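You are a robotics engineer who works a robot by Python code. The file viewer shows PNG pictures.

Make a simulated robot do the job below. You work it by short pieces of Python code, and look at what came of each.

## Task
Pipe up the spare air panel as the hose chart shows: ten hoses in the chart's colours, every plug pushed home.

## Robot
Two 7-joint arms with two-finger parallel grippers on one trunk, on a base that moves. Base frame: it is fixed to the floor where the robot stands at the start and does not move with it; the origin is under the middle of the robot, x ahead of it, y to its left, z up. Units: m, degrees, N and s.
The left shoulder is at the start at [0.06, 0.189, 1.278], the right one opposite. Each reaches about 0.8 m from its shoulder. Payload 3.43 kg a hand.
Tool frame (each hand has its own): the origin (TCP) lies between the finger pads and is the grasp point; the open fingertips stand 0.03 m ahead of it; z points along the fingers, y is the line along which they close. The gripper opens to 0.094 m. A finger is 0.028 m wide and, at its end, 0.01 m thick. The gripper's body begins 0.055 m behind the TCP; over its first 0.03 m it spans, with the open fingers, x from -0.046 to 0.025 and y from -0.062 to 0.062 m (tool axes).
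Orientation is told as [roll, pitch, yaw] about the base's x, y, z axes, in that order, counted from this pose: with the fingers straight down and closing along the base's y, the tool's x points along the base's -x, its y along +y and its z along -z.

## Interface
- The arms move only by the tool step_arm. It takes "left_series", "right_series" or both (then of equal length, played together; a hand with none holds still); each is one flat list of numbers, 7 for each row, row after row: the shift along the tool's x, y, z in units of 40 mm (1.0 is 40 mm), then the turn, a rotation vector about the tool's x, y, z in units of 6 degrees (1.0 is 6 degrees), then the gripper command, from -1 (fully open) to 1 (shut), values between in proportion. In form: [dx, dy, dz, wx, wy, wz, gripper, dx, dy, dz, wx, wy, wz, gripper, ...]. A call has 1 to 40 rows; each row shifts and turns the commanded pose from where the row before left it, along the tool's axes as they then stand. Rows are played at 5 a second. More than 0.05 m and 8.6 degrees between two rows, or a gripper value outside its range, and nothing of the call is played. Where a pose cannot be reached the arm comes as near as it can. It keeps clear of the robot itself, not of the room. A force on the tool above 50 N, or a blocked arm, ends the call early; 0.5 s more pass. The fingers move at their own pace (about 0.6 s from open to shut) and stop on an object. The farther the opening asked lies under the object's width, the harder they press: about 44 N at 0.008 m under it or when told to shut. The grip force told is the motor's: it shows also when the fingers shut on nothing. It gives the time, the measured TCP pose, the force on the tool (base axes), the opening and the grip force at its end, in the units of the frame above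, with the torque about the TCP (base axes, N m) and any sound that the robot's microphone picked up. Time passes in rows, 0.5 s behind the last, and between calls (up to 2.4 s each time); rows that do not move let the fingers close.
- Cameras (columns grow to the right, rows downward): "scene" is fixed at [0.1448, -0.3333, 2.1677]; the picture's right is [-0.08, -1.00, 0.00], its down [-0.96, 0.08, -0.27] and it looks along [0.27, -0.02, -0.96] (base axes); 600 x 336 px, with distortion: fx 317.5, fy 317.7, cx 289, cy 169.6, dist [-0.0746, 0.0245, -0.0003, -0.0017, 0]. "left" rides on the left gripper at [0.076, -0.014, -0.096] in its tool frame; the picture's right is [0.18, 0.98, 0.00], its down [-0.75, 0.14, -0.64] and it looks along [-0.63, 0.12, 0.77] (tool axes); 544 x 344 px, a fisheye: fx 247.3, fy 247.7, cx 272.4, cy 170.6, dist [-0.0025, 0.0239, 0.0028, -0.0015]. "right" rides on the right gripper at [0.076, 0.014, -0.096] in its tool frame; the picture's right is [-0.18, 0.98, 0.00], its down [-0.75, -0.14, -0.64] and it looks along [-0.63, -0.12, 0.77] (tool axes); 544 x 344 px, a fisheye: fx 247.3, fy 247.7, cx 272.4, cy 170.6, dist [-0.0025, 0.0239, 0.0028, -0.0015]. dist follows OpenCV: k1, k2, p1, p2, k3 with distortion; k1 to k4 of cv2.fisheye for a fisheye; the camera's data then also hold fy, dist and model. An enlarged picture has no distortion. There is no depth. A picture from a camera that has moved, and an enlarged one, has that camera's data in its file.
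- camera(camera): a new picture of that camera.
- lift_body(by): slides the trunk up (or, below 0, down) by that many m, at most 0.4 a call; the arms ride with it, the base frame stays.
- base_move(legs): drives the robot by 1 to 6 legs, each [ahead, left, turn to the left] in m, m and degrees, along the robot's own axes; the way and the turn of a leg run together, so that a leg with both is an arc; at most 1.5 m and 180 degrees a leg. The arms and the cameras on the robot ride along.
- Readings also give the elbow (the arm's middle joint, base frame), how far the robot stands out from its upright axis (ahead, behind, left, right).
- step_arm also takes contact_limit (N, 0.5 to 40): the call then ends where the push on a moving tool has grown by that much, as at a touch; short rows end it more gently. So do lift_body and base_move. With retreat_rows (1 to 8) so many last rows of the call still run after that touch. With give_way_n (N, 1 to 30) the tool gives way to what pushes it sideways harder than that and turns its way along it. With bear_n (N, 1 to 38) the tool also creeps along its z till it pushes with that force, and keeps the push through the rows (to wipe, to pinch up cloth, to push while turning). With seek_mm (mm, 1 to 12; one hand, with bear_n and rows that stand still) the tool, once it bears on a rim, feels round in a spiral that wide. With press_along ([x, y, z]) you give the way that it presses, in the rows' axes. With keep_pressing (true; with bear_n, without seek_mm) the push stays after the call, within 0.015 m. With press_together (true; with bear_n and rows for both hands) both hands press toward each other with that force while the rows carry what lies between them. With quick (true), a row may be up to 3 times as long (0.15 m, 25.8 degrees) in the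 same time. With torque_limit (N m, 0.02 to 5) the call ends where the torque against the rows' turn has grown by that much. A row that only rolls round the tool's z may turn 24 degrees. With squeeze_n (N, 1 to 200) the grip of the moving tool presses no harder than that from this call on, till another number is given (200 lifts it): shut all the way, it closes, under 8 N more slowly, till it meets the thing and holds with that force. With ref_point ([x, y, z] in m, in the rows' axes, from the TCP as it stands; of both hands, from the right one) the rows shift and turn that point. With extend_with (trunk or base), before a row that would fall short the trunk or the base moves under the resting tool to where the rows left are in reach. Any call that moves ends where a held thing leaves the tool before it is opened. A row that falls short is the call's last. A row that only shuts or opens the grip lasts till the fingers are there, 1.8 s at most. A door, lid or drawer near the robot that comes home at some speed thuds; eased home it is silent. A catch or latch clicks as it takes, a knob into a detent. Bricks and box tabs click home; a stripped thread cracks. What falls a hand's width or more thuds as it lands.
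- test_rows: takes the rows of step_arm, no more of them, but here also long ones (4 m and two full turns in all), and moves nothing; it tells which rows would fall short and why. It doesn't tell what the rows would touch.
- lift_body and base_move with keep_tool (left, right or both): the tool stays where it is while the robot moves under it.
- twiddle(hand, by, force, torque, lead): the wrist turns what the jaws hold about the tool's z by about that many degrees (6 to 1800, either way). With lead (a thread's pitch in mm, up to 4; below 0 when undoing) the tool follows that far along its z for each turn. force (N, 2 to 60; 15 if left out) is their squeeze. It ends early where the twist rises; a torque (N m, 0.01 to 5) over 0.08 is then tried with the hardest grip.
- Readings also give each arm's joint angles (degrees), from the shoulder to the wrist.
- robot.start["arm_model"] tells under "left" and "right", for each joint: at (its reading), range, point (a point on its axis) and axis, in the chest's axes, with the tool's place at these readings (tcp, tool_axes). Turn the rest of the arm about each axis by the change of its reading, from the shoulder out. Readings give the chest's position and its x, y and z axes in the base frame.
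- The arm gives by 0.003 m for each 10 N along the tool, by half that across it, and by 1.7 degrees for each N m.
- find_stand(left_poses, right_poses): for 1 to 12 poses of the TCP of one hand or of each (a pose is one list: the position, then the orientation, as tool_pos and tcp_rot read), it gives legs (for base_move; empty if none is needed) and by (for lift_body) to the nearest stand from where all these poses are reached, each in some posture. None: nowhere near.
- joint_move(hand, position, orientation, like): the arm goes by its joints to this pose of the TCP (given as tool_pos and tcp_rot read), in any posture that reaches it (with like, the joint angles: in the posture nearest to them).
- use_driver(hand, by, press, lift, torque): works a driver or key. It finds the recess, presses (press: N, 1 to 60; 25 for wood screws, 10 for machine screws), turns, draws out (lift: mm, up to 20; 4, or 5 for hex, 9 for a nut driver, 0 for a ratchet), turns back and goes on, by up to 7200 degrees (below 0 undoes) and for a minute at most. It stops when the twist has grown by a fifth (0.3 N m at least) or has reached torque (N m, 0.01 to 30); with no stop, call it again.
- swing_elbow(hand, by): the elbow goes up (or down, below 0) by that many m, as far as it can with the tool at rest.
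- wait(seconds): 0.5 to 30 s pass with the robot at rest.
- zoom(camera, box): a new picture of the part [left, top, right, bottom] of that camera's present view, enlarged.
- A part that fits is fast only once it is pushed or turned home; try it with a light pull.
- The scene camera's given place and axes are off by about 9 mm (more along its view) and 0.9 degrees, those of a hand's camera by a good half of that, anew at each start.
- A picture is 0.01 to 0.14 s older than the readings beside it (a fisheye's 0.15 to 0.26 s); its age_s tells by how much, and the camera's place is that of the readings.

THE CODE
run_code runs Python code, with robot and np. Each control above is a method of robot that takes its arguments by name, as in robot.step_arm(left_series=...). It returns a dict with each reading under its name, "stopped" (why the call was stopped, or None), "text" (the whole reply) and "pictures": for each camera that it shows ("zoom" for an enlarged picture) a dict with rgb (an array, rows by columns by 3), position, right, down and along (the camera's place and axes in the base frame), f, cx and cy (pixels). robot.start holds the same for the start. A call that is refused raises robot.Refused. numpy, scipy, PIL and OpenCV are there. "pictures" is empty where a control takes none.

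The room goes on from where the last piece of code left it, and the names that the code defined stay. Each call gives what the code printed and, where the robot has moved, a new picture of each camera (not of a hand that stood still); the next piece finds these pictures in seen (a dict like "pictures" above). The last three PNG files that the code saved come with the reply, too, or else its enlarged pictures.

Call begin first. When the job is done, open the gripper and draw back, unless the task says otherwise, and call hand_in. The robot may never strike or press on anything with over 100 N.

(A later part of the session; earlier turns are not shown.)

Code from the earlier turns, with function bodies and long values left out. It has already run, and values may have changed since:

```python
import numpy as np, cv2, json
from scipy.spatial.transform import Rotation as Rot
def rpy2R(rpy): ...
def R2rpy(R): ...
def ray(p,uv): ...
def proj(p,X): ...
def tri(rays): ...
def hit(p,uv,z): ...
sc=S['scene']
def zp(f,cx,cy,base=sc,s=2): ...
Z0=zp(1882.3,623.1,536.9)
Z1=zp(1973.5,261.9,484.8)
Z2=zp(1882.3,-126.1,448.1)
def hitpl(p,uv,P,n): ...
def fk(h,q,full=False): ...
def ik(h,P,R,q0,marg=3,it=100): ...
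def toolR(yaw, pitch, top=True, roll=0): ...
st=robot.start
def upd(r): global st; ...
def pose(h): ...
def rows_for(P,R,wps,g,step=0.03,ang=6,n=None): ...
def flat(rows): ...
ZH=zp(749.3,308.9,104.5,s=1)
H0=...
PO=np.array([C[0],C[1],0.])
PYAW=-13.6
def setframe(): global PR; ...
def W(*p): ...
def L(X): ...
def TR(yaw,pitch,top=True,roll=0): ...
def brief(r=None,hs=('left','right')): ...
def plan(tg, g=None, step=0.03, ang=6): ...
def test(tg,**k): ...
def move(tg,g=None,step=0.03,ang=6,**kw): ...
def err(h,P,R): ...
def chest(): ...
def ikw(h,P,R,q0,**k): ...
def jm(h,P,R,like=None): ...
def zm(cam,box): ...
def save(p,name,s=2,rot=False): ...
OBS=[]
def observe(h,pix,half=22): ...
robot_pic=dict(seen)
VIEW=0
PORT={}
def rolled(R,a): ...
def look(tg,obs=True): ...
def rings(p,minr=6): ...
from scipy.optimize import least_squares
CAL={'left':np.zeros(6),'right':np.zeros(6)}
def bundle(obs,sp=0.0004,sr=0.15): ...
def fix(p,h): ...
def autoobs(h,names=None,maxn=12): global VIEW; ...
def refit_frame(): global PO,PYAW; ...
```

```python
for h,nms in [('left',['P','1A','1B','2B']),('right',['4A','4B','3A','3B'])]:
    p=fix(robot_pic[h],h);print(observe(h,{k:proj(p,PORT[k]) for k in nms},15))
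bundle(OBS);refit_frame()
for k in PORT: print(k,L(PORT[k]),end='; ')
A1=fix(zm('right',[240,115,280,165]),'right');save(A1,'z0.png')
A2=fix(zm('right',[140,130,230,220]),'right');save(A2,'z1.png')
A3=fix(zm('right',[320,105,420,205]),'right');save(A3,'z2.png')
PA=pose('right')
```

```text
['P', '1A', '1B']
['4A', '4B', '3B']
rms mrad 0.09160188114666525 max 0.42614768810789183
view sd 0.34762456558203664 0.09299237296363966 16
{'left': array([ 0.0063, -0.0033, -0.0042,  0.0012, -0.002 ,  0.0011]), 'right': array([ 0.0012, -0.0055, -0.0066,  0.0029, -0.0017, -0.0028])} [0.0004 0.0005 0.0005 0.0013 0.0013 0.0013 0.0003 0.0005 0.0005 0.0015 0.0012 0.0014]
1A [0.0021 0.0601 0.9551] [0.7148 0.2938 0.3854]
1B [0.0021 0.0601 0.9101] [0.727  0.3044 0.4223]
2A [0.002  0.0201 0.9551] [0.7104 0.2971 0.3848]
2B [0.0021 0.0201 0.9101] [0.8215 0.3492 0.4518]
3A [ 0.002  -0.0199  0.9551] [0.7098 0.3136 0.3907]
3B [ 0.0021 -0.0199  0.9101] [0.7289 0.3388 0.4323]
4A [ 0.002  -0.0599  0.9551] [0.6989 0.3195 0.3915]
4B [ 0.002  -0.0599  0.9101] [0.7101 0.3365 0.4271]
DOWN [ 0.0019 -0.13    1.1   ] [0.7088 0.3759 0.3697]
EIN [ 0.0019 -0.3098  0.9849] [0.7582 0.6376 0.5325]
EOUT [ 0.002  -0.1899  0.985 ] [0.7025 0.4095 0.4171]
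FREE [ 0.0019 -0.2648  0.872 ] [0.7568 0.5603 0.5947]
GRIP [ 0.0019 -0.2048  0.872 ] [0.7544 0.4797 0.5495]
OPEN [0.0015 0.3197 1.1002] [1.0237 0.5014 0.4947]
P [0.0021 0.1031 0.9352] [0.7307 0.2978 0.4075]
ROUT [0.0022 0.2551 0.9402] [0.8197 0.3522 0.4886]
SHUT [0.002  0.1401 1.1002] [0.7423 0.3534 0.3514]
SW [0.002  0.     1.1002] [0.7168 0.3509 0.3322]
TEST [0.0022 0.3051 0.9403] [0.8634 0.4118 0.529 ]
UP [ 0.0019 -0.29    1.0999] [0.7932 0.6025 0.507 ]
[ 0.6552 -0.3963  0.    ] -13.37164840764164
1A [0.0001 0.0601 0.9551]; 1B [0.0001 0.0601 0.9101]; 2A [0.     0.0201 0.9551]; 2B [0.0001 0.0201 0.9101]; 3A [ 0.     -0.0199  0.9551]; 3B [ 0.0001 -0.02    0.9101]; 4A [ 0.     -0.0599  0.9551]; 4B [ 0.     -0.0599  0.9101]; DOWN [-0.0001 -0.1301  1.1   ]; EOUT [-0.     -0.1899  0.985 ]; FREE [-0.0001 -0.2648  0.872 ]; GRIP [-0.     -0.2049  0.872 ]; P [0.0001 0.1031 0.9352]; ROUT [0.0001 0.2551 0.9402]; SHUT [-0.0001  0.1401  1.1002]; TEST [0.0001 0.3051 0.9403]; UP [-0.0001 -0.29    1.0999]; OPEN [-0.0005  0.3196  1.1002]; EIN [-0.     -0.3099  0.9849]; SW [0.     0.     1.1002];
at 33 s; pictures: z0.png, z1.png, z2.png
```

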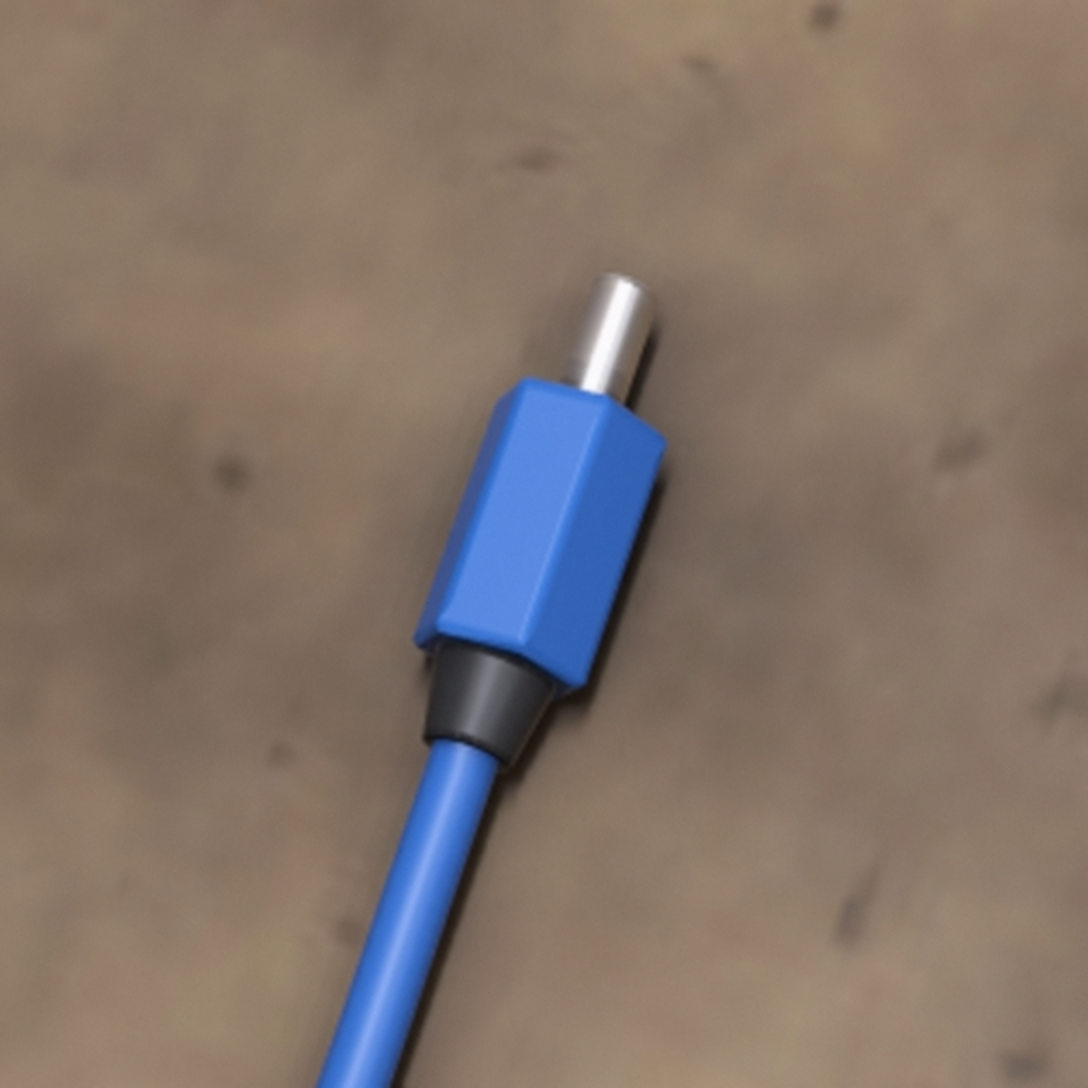

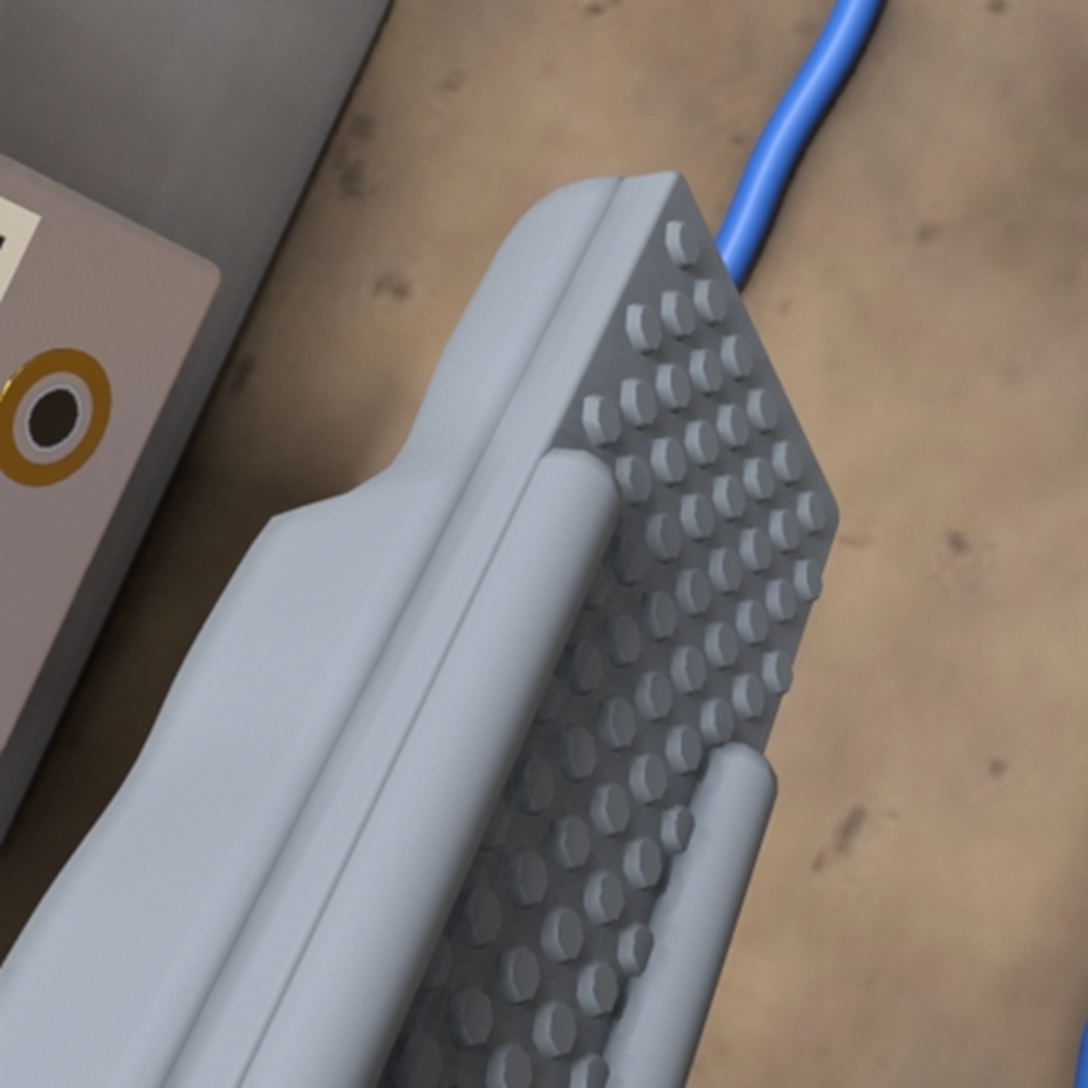

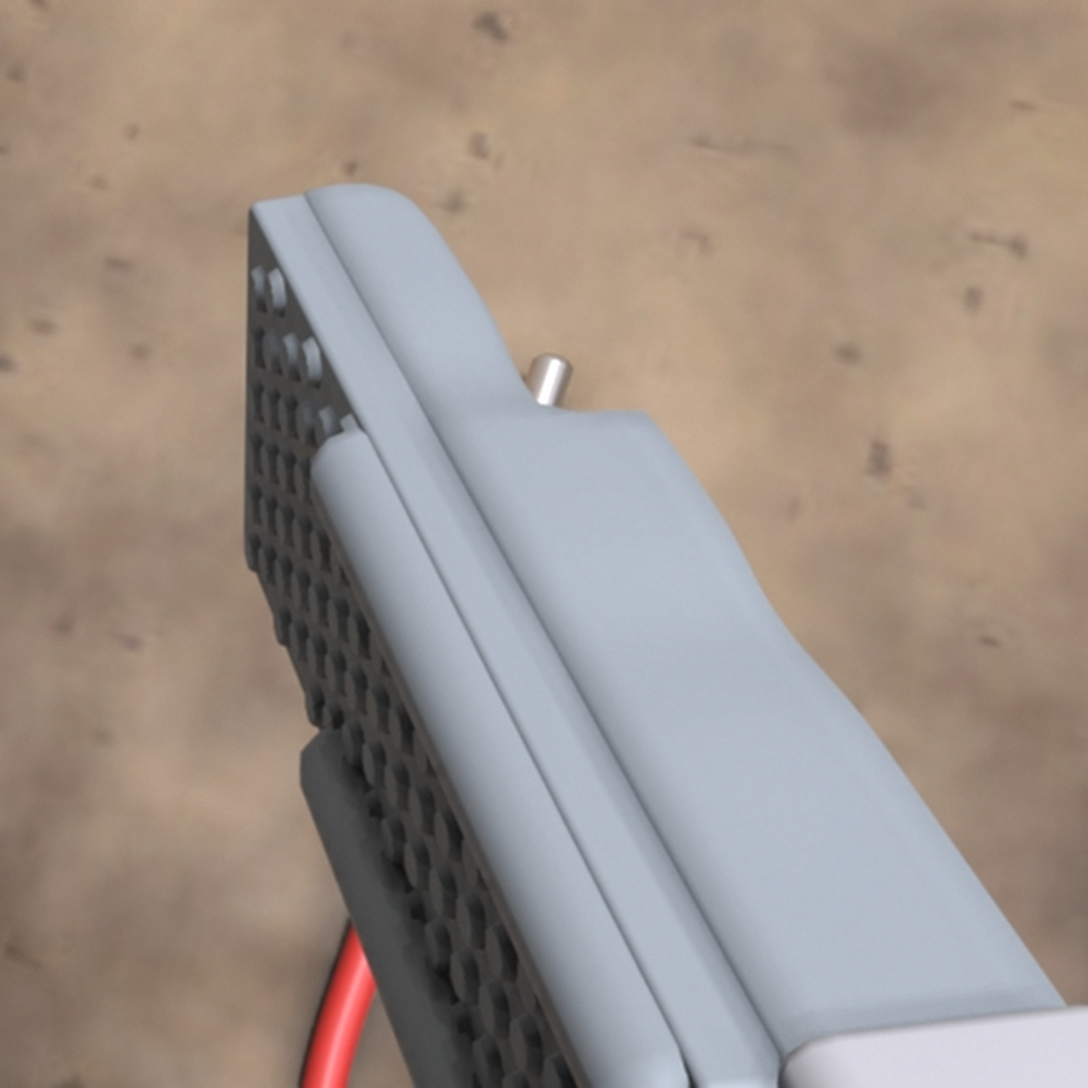

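```python
def s2(uv): return ((uv[0]+.5)/2-.5,(uv[1]+.5)/2-.5)
def intool(p,uv,PRt,y):
    o,d=ray(p,uv);P,R=PRt;o=R.T@(o-P);d=R.T@d;return o+d*(y-o[1])/d[1]
for y in (0.047,0.049):
    print([intool(A2,s2(uv),PA,-y) for uv in [(678,172),(839,510),(553,450),(765,755)]])
    print([intool(A3,s2(uv),PA,y) for uv in [(251,205),(247,562),(365,428)]])
zt=0.800
tp=[L(hit(A1,s2(uv),z)) for uv,z in [((528,379),zt+.015),((606,398),zt+.015),((440,625),zt+.015),((524,645),zt+.015),((665,442),zt+.0075),((585,685),zt+.0075),((416,638),zt+.0075),((600,283),zt+.0075),((654,298),zt+.0075),((565,385),zt+.0075),((425,738),zt+.0075),((505,765),zt+.0075)]]
print(np.array(tp));D=lambda i,j:round(np.linalg.norm(tp[i]-tp[j])*1000,1)
print('top flat',D(0,1),D(2,3),'len',D(0,2),D(1,3),D(4,5),'corners',D(5,6),'pin',D(7,8))
# scene camera
pts={'OPEN':(Z0,(280,248)),'SHUT':(Z0,(846,329)),'TEST':(Z0,(427,470)),'ROUT':(Z0,(566,491)),'P':(Z1,(255,430)),'1A':(Z1,(380,425)),'1B':(Z1,(383,476)),'2A':(Z1,(499,442)),'4A':(Z1,(737,477)),'4B':(Z1,(728,528)),'SW':(Z1,(569,258)),'DOWN':(Z2,(206,277)),'UP':(Z2,(718,351)),'EOUT':(Z2,(336,446)),'EIN':(Z2,(688,498)),'GRIP':(Z2,(326,570)),'FREE':(Z2,(488,594))}
B2R=W((tp[0]+tp[1]+tp[2]+tp[3])/4-np.array([0,0,0.0075]))
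def rs(x):
    CAL['scene']=x;return np.r_[np.concatenate([(proj(fix(Z,'scene'),PORT[k])-uv)/1.5 for k,(Z,uv) in pts.items()]),(proj(fix(ZH,'scene'),B2R)-(492,124))/0.7,x/np.r_[[0.01]*3,[0.015]*3]]
s=least_squares(rs,np.zeros(6));print(s.x,np.abs(s.fun).max());CAL['scene']=s.x
for k,(a,b) in H0.items():
    print(k,L(hit(fix(ZH,'scene'),a,0.8075)),L(hit(fix(ZH,'scene'),b,0.8075)))
for uv in [(401,254),(409,124),(185,93),(153,213)]: print('bench',L(hit(fix(sc,'scene'),uv,zt)))
print(L(hit(fix(Z0,'scene'),(285,490),zt)),L(hit(fix(Z2,'scene'),(808,610),zt)))
print('chest',L(st['chest position']))
```

```text
[array([ 0.0159, -0.047 ,  0.0242]), array([-0.0102, -0.047 ,  0.0244]), array([ 0.0153, -0.047 , -0.0007]), array([-0.0109, -0.047 ,  0.0032])]
[array([0.0129, 0.047 , 0.0296]), array([-0.0161,  0.047 ,  0.0294]), array([0.013 , 0.047 , 0.0026])]
[array([ 0.0137, -0.049 ,  0.0282]), array([-0.0132, -0.049 ,  0.0284]), array([ 0.0131, -0.049 ,  0.0025]), array([-0.0139, -0.049 ,  0.0064])]
[array([0.0082, 0.049 , 0.038 ]), array([-0.0227,  0.049 ,  0.0379]), array([0.0083, 0.049 , 0.0093])]
[[-0.1193 -0.3682  0.815 ]
 [-0.1264 -0.3684  0.815 ]
 [-0.1197 -0.3453  0.815 ]
 [-0.1272 -0.3456  0.815 ]
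 [-0.1303 -0.3686  0.8075]
 [-0.1311 -0.3458  0.8075]
 [-0.1154 -0.3457  0.8075]
 [-0.1198 -0.3811  0.8075]
 [-0.1249 -0.381   0.8075]
 [-0.12   -0.3712  0.8075]
 [-0.1193 -0.3374  0.8075]
 [-0.1269 -0.3371  0.8075]]
top flat 7.1 7.6 len 22.9 22.8 22.8 corners 15.7 pin 5.1
[-0.0071  0.0042 -0.0047  0.0015  0.0133 -0.0021] 1.0175726942765475
R1 [-0.0676  0.3501  0.8075] [-0.0653 -0.1494  0.8075]
B1 [-0.0338  0.0022  0.8075] [-0.0356 -0.4961  0.8075]
B2 [-0.1347  0.1404  0.8075] [-0.1227 -0.3578  0.8075]
Y1 [-0.1647  0.2308  0.8075] [-0.1657 -0.2694  0.8075]
Y2 [-0.1722  0.4585  0.8075] [-0.2346 -0.0357  0.8075]
B3 [-0.2301  0.3852  0.8075] [-0.1988 -0.1057  0.8075]
R2 [-0.2551  0.1093  0.8075] [-0.2778 -0.3893  0.8075]
Y3 [-0.304   0.4755  0.8075] [-0.3061 -0.0242  0.8075]
Y4 [-0.3524  0.2286  0.8075] [-0.3473 -0.2698  0.8075]
B4 [-0.3774  0.069   0.8075] [-0.373  -0.4294  0.8075]
bench [-0.4311 -0.5385  0.8   ]
bench [ 0.1747 -0.5426  0.8   ]
bench [0.1671 0.5434 0.8   ]
bench [-0.4204  0.5434  0.8   ]
[0.0421 0.399  0.8   ] [ 0.0415 -0.4002  0.8   ]
chest [-0.7543  0.0138  1.2868]
at 33 s; pictures: none, as the robot has not moved
```

```python
tg={'left':[(W(-0.30,0.33,1.02),TR(65,60)),(W(-0.46,0.36,1.0),TR(60,95))],'right':[(W(-0.30,-0.33,1.02),TR(-65,60)),(W(-0.46,-0.36,1.0),TR(-60,95))]}
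look(tg,obs=False)
print(st['stands out'])
for h in ('left','right'):
    p=robot.camera(camera=h)['pictures'][h];save(p,f'z{h}.png');robot_pic[h]=p
    P,R=pose(h);print(R.T@(p['position']-P),R.T@p['along'])
```

```text
left hand would fall short: row 9 (row 9: the arm can't take that pose from this posture; short by 0.03 m and 7.0 degrees; another posture of the arm reaches the last pose; with extend_with the robot looks for a place from which the rows are in reach)
right hand would fall short: row 8, 9 (row 8: the arm can't take that pose from this posture; short by 0.007 m and 2.0 degrees; another posture of the arm reaches the last pose; with extend_with the robot looks for a place from which the rows are in reach)
[0.626, 0.241, 0.328, 0.336]
[ 0.0751 -0.0142 -0.0951] [-0.6303  0.1185  0.7673]
[ 0.077   0.0136 -0.0986] [-0.6306 -0.1196  0.7668]
at 33 s; pictures: scene, zleft.png, zright.png
```

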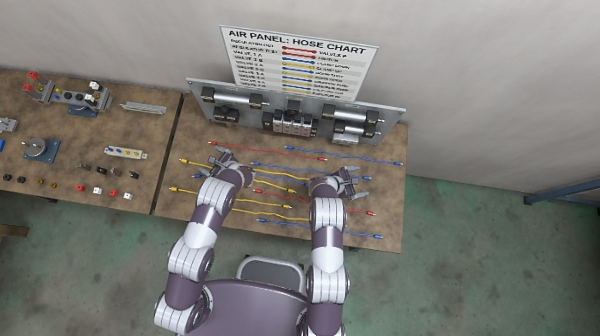

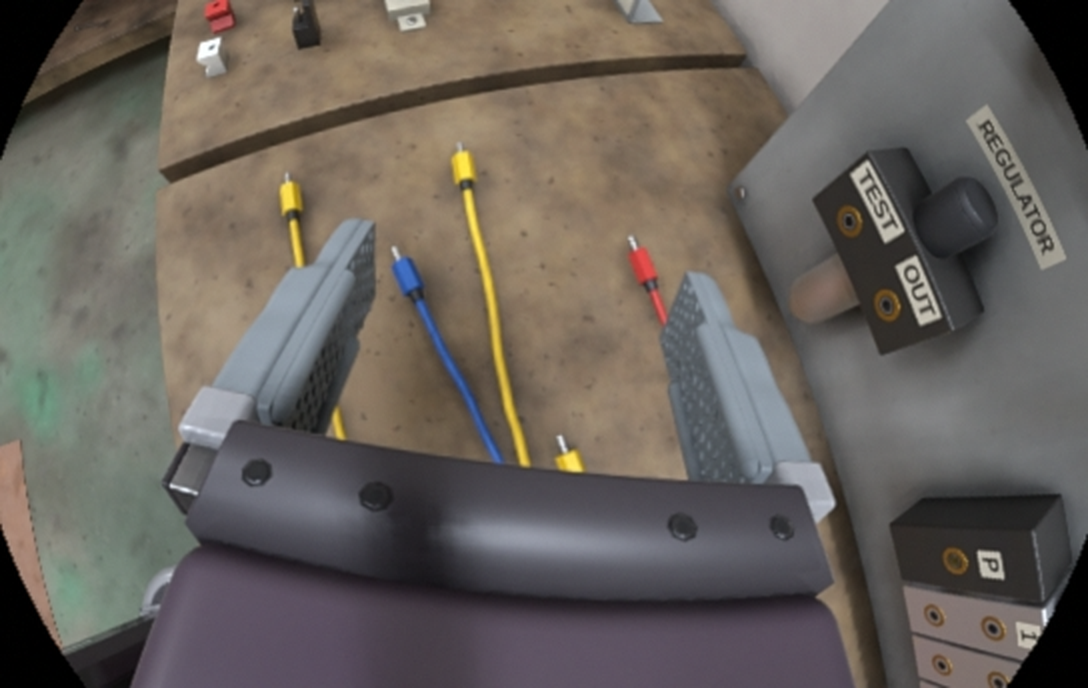

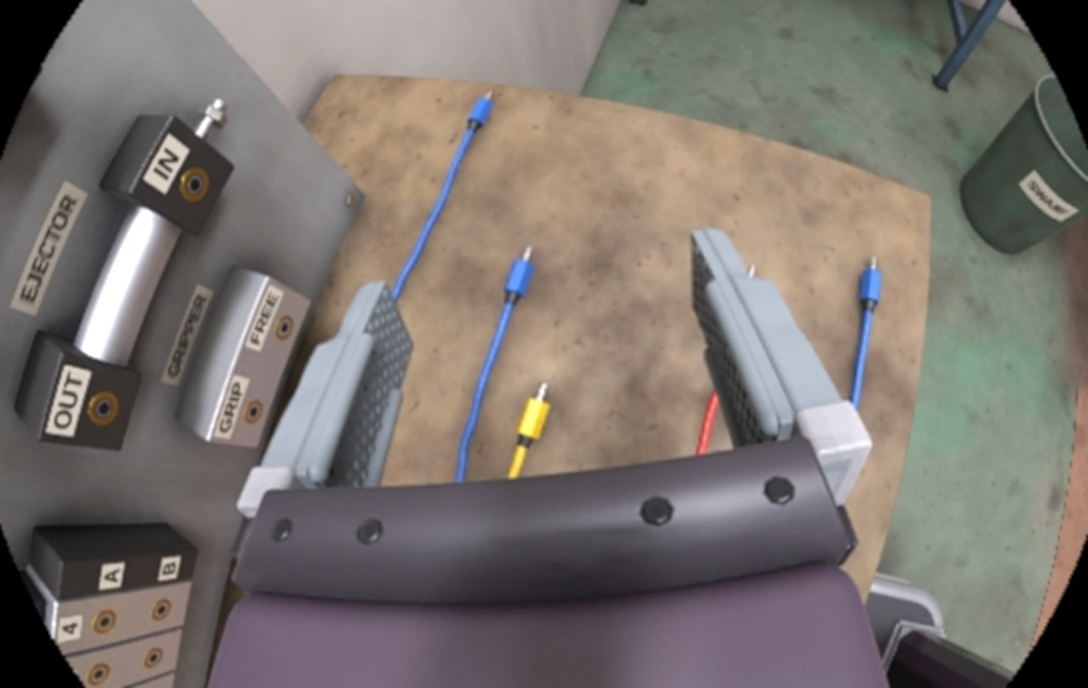

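```python
CAMT={'left':np.array([0.076,-0.014,-0.096]),'right':np.array([0.076,0.014,-0.096])}
seenk=set()
for o in OBS:
    k=(o['h'],tuple(o['pos']))
    if k in seenk: continue
    seenk.add(k);P,R=o['tool'];print(o['h'],((o['pos']-P-R@CAMT[o['h']])*1000).round(1),(R.T@o['M'][2]).round(4),(R.T@o['M'][0]).round(4))
tg={'right':[(W(-0.30,-0.33,1.02),TR(-65,60)),(W(-0.44,-0.33,1.0),TR(-80,85))]}
look(tg,obs=False)
save(robot.camera(camera='right')['pictures']['right'],'z0.png')
```

```text
right [-0.5  1.6 -1. ] [-0.6314 -0.1196  0.7663] [-0.1848  0.9827  0.0011]
left [-0.  -1.4  0. ] [-0.6297  0.1175  0.7679] [0.1844 0.9828 0.0008]
left [-2.1 -0.6  0.1] [-0.6303  0.1178  0.7674] [0.1837 0.983  0.    ]
right [-0.8  0.6 -1.7] [-0.6316 -0.1182  0.7662] [-0.1852  0.9827 -0.001 ]
left [ 0.5 -0.4  1.1] [-0.6312  0.1176  0.7667] [0.1834 0.9831 0.0002]
right [-1.6  0.4 -0.1] [-0.6321 -0.1191  0.7657] [-0.1827  0.9831  0.0021]
left [0.1 0.8 0.6] [-0.6303  0.1198  0.7671] [ 0.1849  0.9827 -0.0014]
right [-2.7 -0.8 -0.6] [-0.6319 -0.1201  0.7658] [-0.1825  0.9832  0.0035]
left [-0.9 -0.1  3.2] [-0.6292  0.1189  0.7681] [ 0.1838  0.983  -0.0018]
right [-0.6 -0.   1.4] [-0.6298 -0.1198  0.7674] [-0.1838  0.983   0.0027]
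left [-0.2 -0.2  1.4] [-0.6308  0.1177  0.7669] [ 0.1824  0.9832 -0.0007]
right [-0.5  0.6  1.8] [-0.6315 -0.115   0.7667] [-0.1825  0.9832 -0.0029]
left [0.  0.  0.3] [-0.6322  0.1164  0.766 ] [0.1856 0.9826 0.0038]
right [ 0.3 -0.3  1.8] [-0.6302 -0.1206  0.7671] [-0.1855  0.9827  0.002 ]
left [-0.   0.3 -1.3] [-0.6303  0.1185  0.7673] [ 0.1837  0.9829 -0.0009]
right [0.  1.6 2.3] [-0.6306 -0.1196  0.7668] [-0.1848  0.9828  0.0012]
every row is in reach
left L [-0.2026  0.2783  0.9972] rot [-0.6, 54.8, -128.7] F [ 0.4 -0.2 -0.6] w 0.0941 gf 0.0 q [ -9.  61.  19.  81.  90. -52. 155.]
right L [-0.437  -0.3312  1.0008] rot [-0.1, 5.1, 86.6] F [ 0.6 -1.9  0. ] w 0.0939 gf 0.0 q [ 27.  34.  23. 120.  86.  -4. 146.]
{'left_mean force': [0.02, 0.09, 0.26], 'right_mean force': [-0.04, 0.02, 0.24]}
at 36 s; pictures: scene, right, z0.png
```

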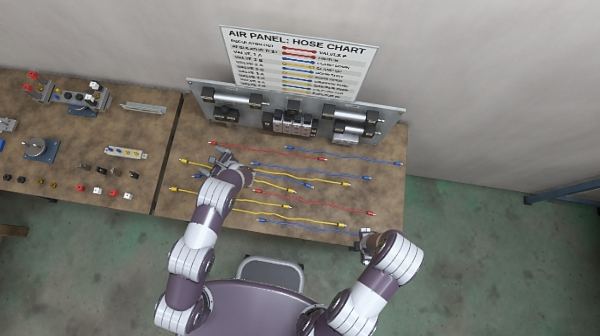

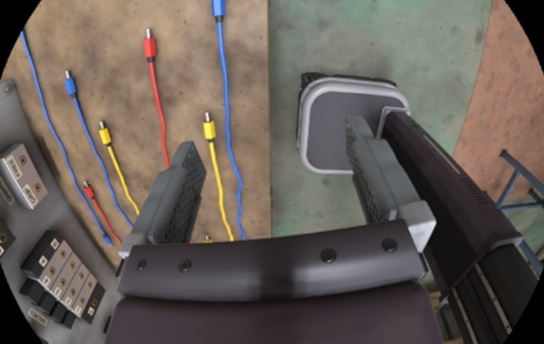

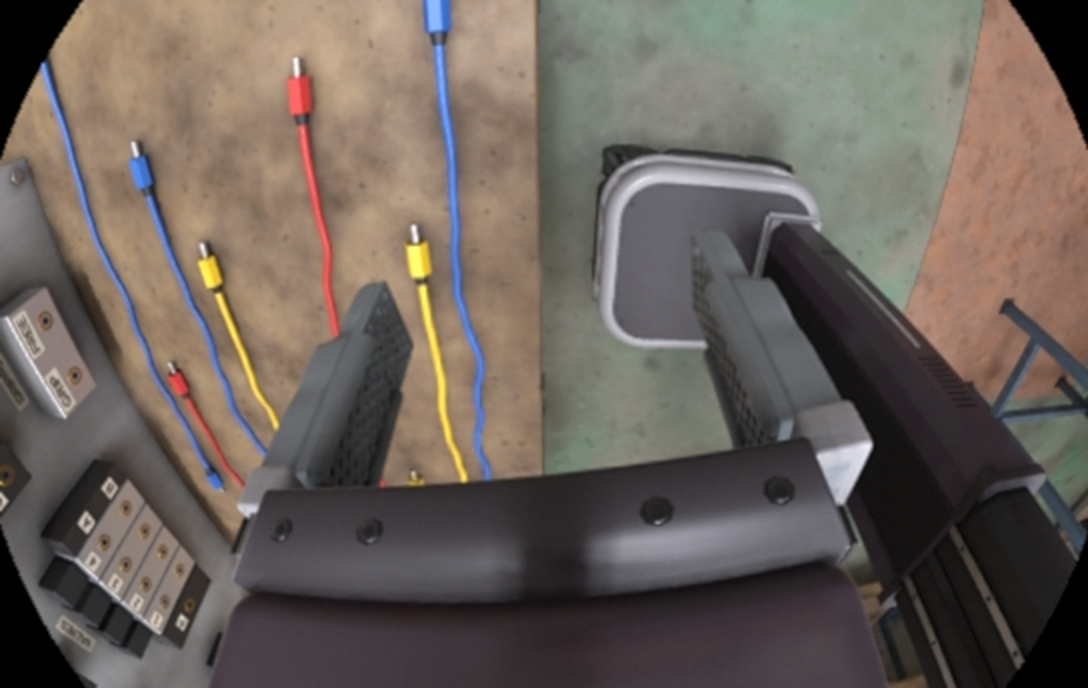

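```python
CAMR={'left':np.array([[0.1839,0.9829,0],[0,0,0],[-0.6305,0.1180,0.7672]]),'right':np.array([[-0.1839,0.9829,0],[0,0,0],[-0.6305,-0.1180,0.7672]])}
for h in CAMR:
    M=CAMR[h];M[2]/=np.linalg.norm(M[2]);M[0]/=np.linalg.norm(M[0]);M[1]=np.cross(M[2],M[0]);print(M)
def toolfrom(p,h):
    M=np.array([p['right'],p['down'],p['along']]);U,_,V=np.linalg.svd(M.T@CAMR[h]);R=U@V
    return np.array(p['position'])-R@CAMT[h],R
PC={}
def pic(h):
    r=robot.camera(camera=h);p=r['pictures'][h];robot_pic[h]=p;PC[h]=(st['time'],toolfrom(p,h));return p
def upd(r):
    global st
    if 'left_tool_pos' in r:
        st=r
        for h in ('left','right'):
            if h in r.get('pictures',{}): PC[h]=(r['time'],toolfrom(r['pictures'][h],h));robot_pic[h]=r['pictures'][h]
    return r
def pose(h):
    if h not in PC or PC[h][0]!=st['time']: pic(h)
    return PC[h][1]
tg={'right':[(W(-0.56,-0.42,0.98),TR(-80,85))]}
look(tg,obs=False);print(err('right',*tg['right'][0]))
save(pic('right'),'z0.png')
```

```text
[[ 0.1839  0.9829  0.    ]
 [-0.7541  0.1411 -0.6414]
 [-0.6305  0.118   0.7672]]
[[-0.1839  0.9829  0.    ]
 [-0.7541 -0.1411 -0.6414]
 [-0.6305 -0.118   0.7672]]
every row is in reach
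left L [-0.2027  0.2781  0.9972] rot [-0.6, 54.8, -128.7] F [-1.   0.3 -0.2] w 0.0941 gf 0.1 q [ -9.  61.  18.  81.  90. -52. 155.]
right L [-0.5606 -0.4181  0.9778] rot [-0.1, 5.1, 86.6] F [-0.2 -0.1 -1. ] w 0.0939 gf 0.0 q [ 58.  16.  58. 102.  65.  -2. 136.]
{'left_mean force': [-0.15, -0.27, -0.35], 'right_mean force': [0.45, 0.14, 0.25]}
(array([-0.9,  1.6, -2.3]), array([-0.15, -0.15, -0.09]))
at 39 s; pictures: scene, right, z0.png
```

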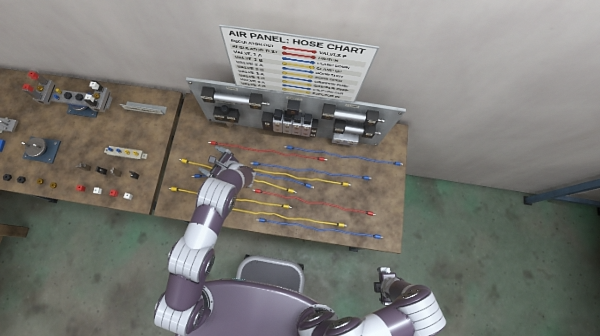

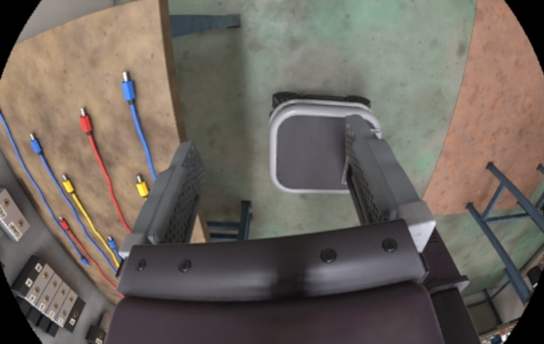

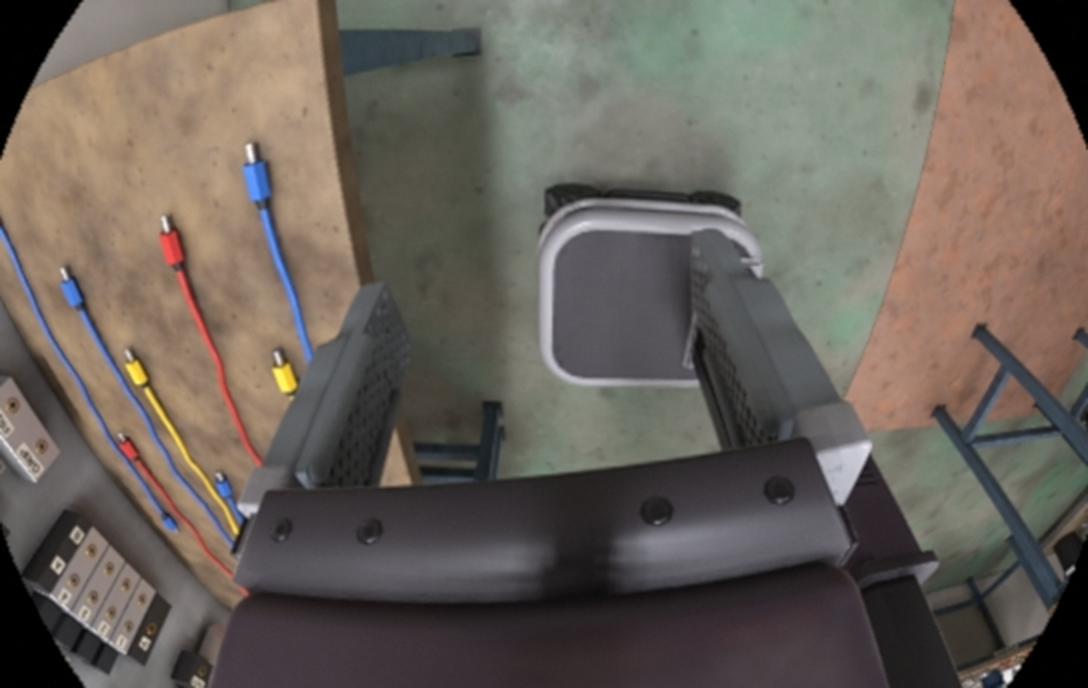

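```python
TH=35.;ZT=0.800;ZA=0.807;LB=0.024;LP=0.013
def grasp_pose(c,yaw,th=None,back=0.018,clear=0.001):
    # c: plug body centre (panel frame); returns the TCP pose
    th=th or TH;s,co=np.sin(np.radians(th)),np.cos(np.radians(th))
    u=np.array([np.cos(np.radians(yaw)),np.sin(np.radians(yaw)),0])
    corner=np.array([c[0],c[1],ZT+clear])+u*(LB/2-back)
    return W(corner+u*(-0.03*co+0.014*s)+np.array([0,0,0.03*s+0.014*co])),TR(yaw,th)
Pg,Rg=grasp_pose([0,0,ZA],0)
FRONT0=Rg.T@(W(LB/2,0,ZA)-Pg);AX0=Rg.T@(PR@[1,0,0]);print(FRONT0,AX0)
def ins_pose(port,dist,roll=0,front=None):
    R=TR(0,TH,True,roll);f=FRONT0 if front is None else front
    return PORT[port]-PR@np.array([dist,0,0])-R@f,R
def study(h,poses,b,q0=[0,60,20,80,60,-50,150]):
    c=W(b[0],b[1],b[2]);A=PR;out=[];q=q0
    for P,R in poses:
        q,ok=ik(h,A.T@(P-c),A.T@R,q,marg=2);out.append(('OK ' if ok else 'BAD')+str(q.round().astype(int)))
    print(h,b,' '.join(out))
for b in [(-0.58,0.12,1.22),(-0.58,0.17,1.28),(-0.62,0.17,1.2)]:
    study('left',[grasp_pose([-0.0676,0.35],85),(W(-0.15,0.33,0.93),TR(45,35)),ins_pose('ROUT',0.05),ins_pose('ROUT',0),ins_pose('ROUT',0,15)],b)
    study('right',[grasp_pose([-0.065,-0.149],-85),(W(-0.15,-0.05,0.93),TR(-45,35)),ins_pose('P',0.05),ins_pose('P',0),ins_pose('P',0,-15)],b)
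```

```text
[ 0.0012 -0.      0.0413] [ 0.5736 -0.      0.8192]
left (-0.58, 0.12, 1.22) OK [-19  87  10  57 118 -65 152] OK [-21  17  84  71  73 -52 170] BAD[-13   2  93  67  21 -37 170] BAD[-10   9  93  52  18 -30 170] OK [-16  15  86  55  39 -36 144]
right (-0.58, 0.12, 1.22) OK [-14  85  12  60 113 -62 153] OK [-28  22  76  73  79 -53 170] OK [-32  18  77  68  42 -41 166] OK [-28  26  71  61  41 -36 162] OK [-33  33  61  63  59 -42 139]
left (-0.58, 0.17, 1.28) OK [-25 110  -1  33 126 -73 143] OK [-31  35  81  56  81 -53 170] BAD[-22  20  93  52  29 -41 170] OK [-18  29  86  44  26 -35 169] OK [-24  34  78  47  46 -41 145]
right (-0.58, 0.17, 1.28) OK [ -8  98   9  49 108 -59 151] BAD[-19  28  93  51  70 -52 170] BAD[-24  23  93  49  31 -41 170] OK [-21  31  86  42  30 -35 167] OK [-26  37  77  46  49 -41 143]
left (-0.62, 0.17, 1.2) OK [-23  97   0  41 126 -75 139] OK [-27  36  49  87  78 -53 170] OK [-19  17  71  74  26 -38 170] OK [-16  25  65  65  26 -31 167] OK [-22  31  57  68  47 -37 141]
right (-0.62, 0.17, 1.2) OK [ -7  87   8  55 111 -61 144] OK [-16  26  64  81  68 -51 170] OK [-21  21  66  76  28 -39 170] OK [-19  29  60  67  29 -33 166] OK [-24  35  52  69  48 -38 141]
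at 39 s; pictures: none, as the robot has not moved
```

```python
SG={'left':1,'right':-1}
def HR(h,yaw,roll=0,th=None): return TR(SG[h]*yaw,th or TH,True,SG[h]*roll)
def drive(x,y,**kw):
    c=L(st['chest position']);hd=st['robot x, y, heading'][2]
    d=Rot.from_euler('z',PYAW-hd,degrees=True).apply([x-c[0],y-c[1],0])
    r=upd(robot.base_move(legs=[[float(d[0]),float(d[1]),0.]],**kw))
    if r['stopped']:print('STOPPED',r['stopped'])
    print('chest',L(st['chest position']),st['robot x, y, heading']);return r
def trunk(z,**kw):
    r=upd(robot.lift_body(by=float(z-st['chest position'][2]),**kw))
    if r['stopped']:print('STOPPED',r['stopped'])
    return r
tg={'right':[(W(-0.44,-0.36,1.02),HR('right',80,0,75)),(W(-0.33,-0.27,1.02),HR('right',80,0,40))],'left':[(W(-0.26,0.25,1.02),HR('left',75,0)),(W(-0.33,0.22,1.02),HR('left',80,0,40))]}
if look(tg,obs=False):
    trunk(1.24);drive(-0.60,0.13);brief()
```

```text
every row is in reach
left L [-0.3325  0.2225  1.0191] rot [0.2, 50.0, -113.6] F [-0.6  0.2  0.6] w 0.0941 gf 0.1 q [-21.  46.  26.  98. 109. -53. 168.]
right L [-0.3309 -0.269   1.018 ] rot [0.4, 49.7, 86.9] F [-0.4 -0.4  0. ] w 0.0939 gf 0.1 q [-11.  34.  48.  85. 101. -51. 163.]
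{'left_mean force': [-0.32, 0.34, 0.07], 'right_mean force': [0.03, -0.04, -0.05]}
chest [-0.5985  0.1301  1.2434] [0.0968, -0.1351, -14.5]
left L [-0.1753  0.3383  0.9711] rot [0.0, 50.0, -113.8] F [-0.   0.1  0.4] w 0.0941 gf 0.1 q [-21.  46.  27.  97. 109. -53. 168.]
right L [-0.176  -0.1539  0.9705] rot [0.5, 49.7, 86.8] F [ 0.6  0.2 -0.2] w 0.0939 gf 0.1 q [-11.  36.  46.  86. 101. -51. 164.]
at 45 s; pictures: scene, right, left
```

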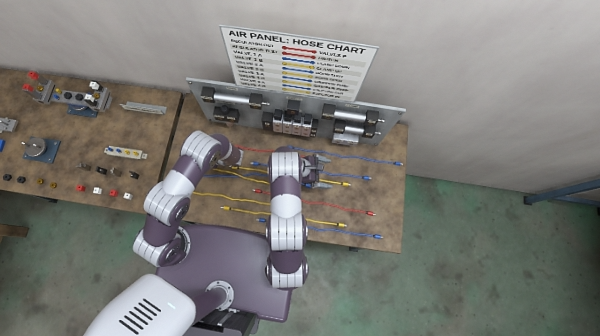

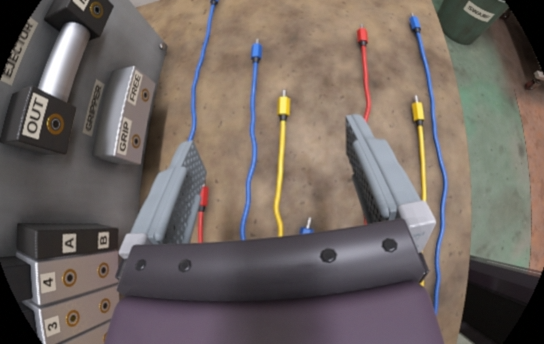

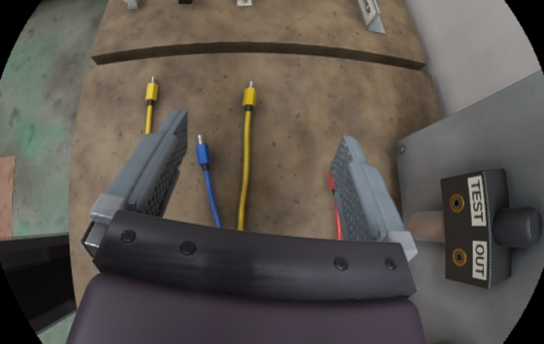

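```python
def zat(h,X,size=0.02,minhalf=12):
    pose(h);p=fix(robot_pic[h],h);uv=proj(p,X);half=max(minhalf,247*size/np.linalg.norm(X-p['position']))
    if not(0<uv[0]<544 and 0<uv[1]<344): return None
    b=[max(0,uv[0]-half),max(0,uv[1]-half),min(544,uv[0]+half),min(344,uv[1]+half)]
    try: return fix(zm(h,b),h)
    except robot.Refused as e: print(e);return None
def portray(h,nm):
    p=zat(h,PORT[nm],0.02)
    if p is None: return None
    rs=rings(p);e=proj(p,PORT[nm])
    if not rs: return None
    b=min(rs,key=lambda r:np.hypot(r[0]-e[0],r[1]-e[1]));o,d=ray(p,b[:2])
    if np.linalg.norm(np.cross(PORT[nm]-o,d))>0.015: return None
    return o,d
def portcheck(h,names):
    out={}
    for nm in names:
        r=portray(h,nm)
        if r is None: continue
        o,d=r;X=o+d*((PORT[nm]-o)@PR[:,0])/(d@PR[:,0]);out[nm]=r;print(h,nm,(PR.T@(X-PORT[nm])*1000).round(1),end=' | ')
    print();return out
portcheck('left',['TEST','ROUT']);portcheck('right',['EOUT','GRIP','FREE','4A','4B','3A'])
def cmask(rgb,col):
    hsv=cv2.cvtColor(cv2.GaussianBlur(rgb,(3,3),0),cv2.COLOR_RGB2HSV);H,Sx,V=[hsv[...,i].astype(int) for i in range(3)]
    if col=='R': m=((H<7)|(H>170))&(Sx>125)&(V>60)
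    if col=='B': m=(H>98)&(H<120)&(Sx>105)&(V>60)
    if col=='Y': m=(H>19)&(H<34)&(Sx>150)&(V>75)
    return cv2.morphologyEx(m.astype(np.uint8),cv2.MORPH_OPEN,np.ones((5,5),np.uint8))
def hexpts(c,u,up,roll,lb,af):
    v=np.cross(up,u);v/=np.linalg.norm(v);w=np.cross(u,v);a=np.radians(roll+np.arange(6)*60)
    ring=af/np.sqrt(3)*(np.cos(a)[:,None]*v+np.sin(a)[:,None]*w)
    return np.vstack([c+ring+u*lb/2,c+ring-u*lb/2])
def projN(p,X):
    d=(np.array(X)-p['position'])@np.array([p['right'],p['down'],p['along']]).T
    return d[:,:2]/d[:,2:]*p['f']+[p['cx'],p['cy']]
DIRS=np.array([[np.cos(a),np.sin(a)] for a in np.radians(np.arange(0,360,6))])
def bodycontour(p,col,X):
    m=cmask(p['rgb'],col);cs,_=cv2.findContours(m,cv2.RETR_EXTERNAL,cv2.CHAIN_APPROX_NONE);e=proj(p,X)
    sc_=p['f']/((X-p['position'])@p['along'])
    cs=[c for c in cs if cv2.contourArea(c)>0.25*0.024*0.014*sc_**2 and min(cv2.minAreaRect(cv2.convexHull(c))[1])>0.009*sc_]
    if not cs: return None
    return min(cs,key=lambda c:np.linalg.norm(c[:,0].mean(0)-e))[:,0].astype(float)
AF=0.014
def yawv(y): return PR@np.array([np.cos(np.radians(y)),np.sin(np.radians(y)),0])
def drawplug(p,c,u,roll=0,up=np.array([0,0,1.]),s=1,img=None,colr=(0,255,0)):
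    im=cv2.resize(p['rgb'],None,fx=s,fy=s,interpolation=cv2.INTER_CUBIC) if img is None else img
    f=lambda X:((projN(p,X)+.5)*s-.5)
    hull=cv2.convexHull(np.round(f(hexpts(c,u,up,roll,LB,AF))*16).astype(np.int32));cv2.polylines(im,[hull],True,colr,1,cv2.LINE_AA,4)
    v=np.cross(up,u);v/=np.linalg.norm(v);w=np.cross(u,v);a=np.linspace(0,6.283,24);rg=RP*(np.cos(a)[:,None]*v+np.sin(a)[:,None]*w)
    hull=cv2.convexHull(np.round(f(np.vstack([c+u*LB/2+rg,c+u*(LB/2+LP)+rg]))*16).astype(np.int32));cv2.polylines(im,[hull],True,colr,1,cv2.LINE_AA,4)
    return im
RP=0.00275
def fitplug(h,col,c0,yaw0,free=False,name=None,z=None):
    z=z or ZA;X=W(c0[0],c0[1],z);p=zat(h,X,0.034);con=bodycontour(p,col,X)
    if con is None: 
        print('no plug found');save(p,name or 'fit.png',1);return None
    sup=(con@DIRS.T).max(0)+0.5
    def res(x):
        lb,af=(x[3],x[4]) if free else (LB,AF)
        return (projN(p,hexpts(W(x[0],x[1],z),yawv(x[2]*1000),np.array([0,0,1.]),0,lb,af))@DIRS.T).max(0)-sup
    c1=L(hit(p,con.mean(0),z))
    s=least_squares(res,[c1[0],c1[1],yaw0/1000]+([LB,AF] if free else []),loss='soft_l1',x_scale=0.001);x=s.x
    sc_=p['f']/((X-p['position'])@p['along'])
    print(h,'plug',x[:2],'yaw',round(x[2]*1000,1),x[3:],'rms mm',round(np.sqrt(np.mean(s.fun**2))/sc_*1000,2))
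    im=drawplug(p,W(x[0],x[1],z),yawv(x[2]*1000))
    if name: save(im,name,1)
    return np.array([x[0],x[1],z]),x[2]*1000
fitplug('left','B',[-0.2301,0.3852],96,True,'z0.png');fitplug('left','Y',[-0.1722,0.4585],82,True,'z1.png');fitplug('right','Y',[-0.1657,-0.2694],-90,True,'z2.png');fitplug('right','B',[-0.1227,-0.3578],-90,True);fitplug('right','R',[-0.2778,-0.3893],-90,True)
```

```text
left TEST [0.  2.6 1. ] | left ROUT [-0.   3.   1.3] | 
right EOUT [0.  2.3 0.2] | right GRIP [-0.   2.   0.7] | right FREE [0.  2.3 0.9] | right 4A [-0.   1.4 -0. ] | right 4B [-0.   1.3  0.1] | right 3A [ 0.   1.2 -0.1] | 
left plug [-0.2279  0.3877] yaw 99.2 [0.0232 0.0135] rms mm 0.2
left plug [-0.1682  0.4614] yaw 82.6 [0.0224 0.0139] rms mm 0.46
right plug [-0.1642 -0.2667] yaw -89.7 [0.0226 0.0138] rms mm 0.4
right plug [-0.1214 -0.3577] yaw -88.7 [0.0201 0.014 ] rms mm 0.66
right plug [-0.2776 -0.3894] yaw -92.7 [0.0196 0.0142] rms mm 0.72
at 45 s; pictures: z0.png, z1.png, z2.png
```

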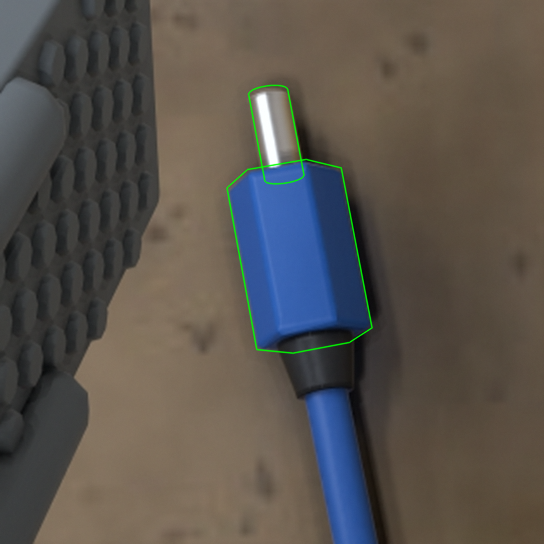

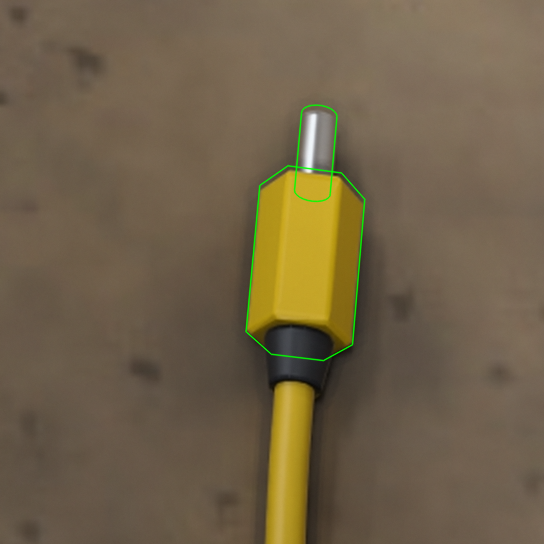

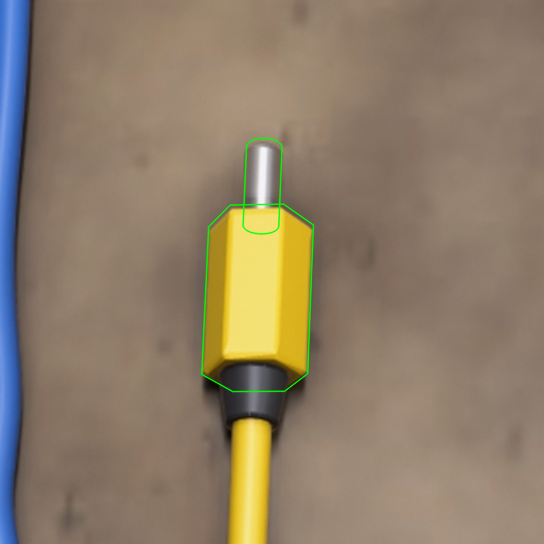

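```python
PL={'OPEN':(0.32,1.1),'SHUT':(0.14,1.1),'SW':(0,1.1),'DOWN':(-0.13,1.1),'UP':(-0.29,1.1),'TEST':(0.305,0.94),'ROUT':(0.255,0.94),'P':(0.103,0.935),'EOUT':(-0.19,0.985),'EIN':(-0.31,0.985),'GRIP':(-0.205,0.872),'FREE':(-0.265,0.872)}
for i in range(4): PL[f'{i+1}A']=(0.06-0.04*i,0.955);PL[f'{i+1}B']=(0.06-0.04*i,0.910)
PL={k:np.array([0,v[0],v[1]]) for k,v in PL.items()}
USED=set()
def setports():
    for k in PL: PORT[k]=W(PL[k])
setports()
def visible(h,maxn=5):
    pose(h);p=fix(robot_pic[h],h);out=[]
    for k in PL:
        if k in USED: continue
        uv=proj(p,PORT[k]);v=PORT[k]-p['position'];dist=np.linalg.norm(v)
        if not(18<uv[0]<526 and 18<uv[1]<326) or np.hypot(uv[0]-272,uv[1]-171)>275: continue
        if uv[1]>215 and 85<uv[0]<450: continue
        if (v@PR[:,0])/dist<0.25: continue
        out.append((dist,k))
    return [k for _,k in sorted(out)][:maxn+3]
def relocate(hs=('left','right'),maxn=5):
    global PO,PYAW
    obs=[]
    for h in hs:
        c=0
        for k in visible(h,maxn):
            r=portray(h,k)
            if r is not None: obs.append((k,r));c+=1
            if c>=maxn:break
    if len(obs)<2: print('too few ports',len(obs));return
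    def res(x):
        R=Rot.from_euler('z',PYAW+x[3]*100,degrees=True).as_matrix()
        return np.r_[np.concatenate([np.cross(PO+x[:3]+R@PL[k]-o,d) for k,(o,d) in obs])/0.0005,x[:2]/0.004,(x[2]+PO[2])/0.0005,x[3]*100/0.3]
    s=least_squares(res,np.zeros(4),loss='soft_l1',x_scale=0.001);x=s.x
    print('relocate',[k for k,_ in obs],(PR.T@x[:3]*1000).round(1),round(x[3]*100,2),'res mm',np.abs(s.fun[:-4]).max().round(1)/2)
    PO=PO+x[:3];PYAW+=x[3]*100;setframe();setports()
relocate()
def fitplug(h,col,c0,yaw0,name=None,z=None):
    z=z or ZA;X=W(c0[0],c0[1],z);p=zat(h,X,0.034);con=bodycontour(p,col,X)
    if con is None: 
        print('no plug found');save(p,name or 'fit.png',1);return None
    sup=(con@DIRS.T).max(0)+0.5
    e=proj(p,X+0.01*yawv(yaw0))-proj(p,X);e/=np.linalg.norm(e);use=DIRS@e>-0.35
    def res(x): return ((projN(p,hexpts(W(x[0],x[1],z),yawv(x[2]*1000),np.array([0,0,1.]),0,0.0233,0.0136))@DIRS.T).max(0)-sup)[use]
    c1=L(hit(p,con.mean(0),z))
    s=least_squares(res,[c1[0],c1[1],yaw0/1000],loss='soft_l1',x_scale=0.001);x=s.x
    sc_=p['f']/((X-p['position'])@p['along']);rms=np.sqrt(np.mean(s.fun**2))/sc_*1000
    print(h,'plug',x[:2],'yaw',round(x[2]*1000,1),'rms mm',round(rms,2))
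    if name: save(drawplug(p,W(x[0],x[1],z),yawv(x[2]*1000)),name,1)
    return np.array([x[0],x[1],z]),x[2]*1000,rms
def up(PRt,dz): return PRt[0]+np.array([0,0,dz]),PRt[1]
gl=grasp_pose([-0.0676,0.350],85);gr=grasp_pose([-0.065,-0.149],-85)
print(test({'left':[up(gl,0.1),gl],'right':[up(gr,0.1),gr]})['text'])
```

```text
relocate ['TEST', 'ROUT', 'EOUT', '4A', '3A', 'GRIP', 'FREE'] [ 1.4  2.1 -0.3] -0.15 res mm 0.5
every row is in reach
at 45 s; pictures: scene, 305_zoom.png, 306_zoom.png, 307_zoom.png
```

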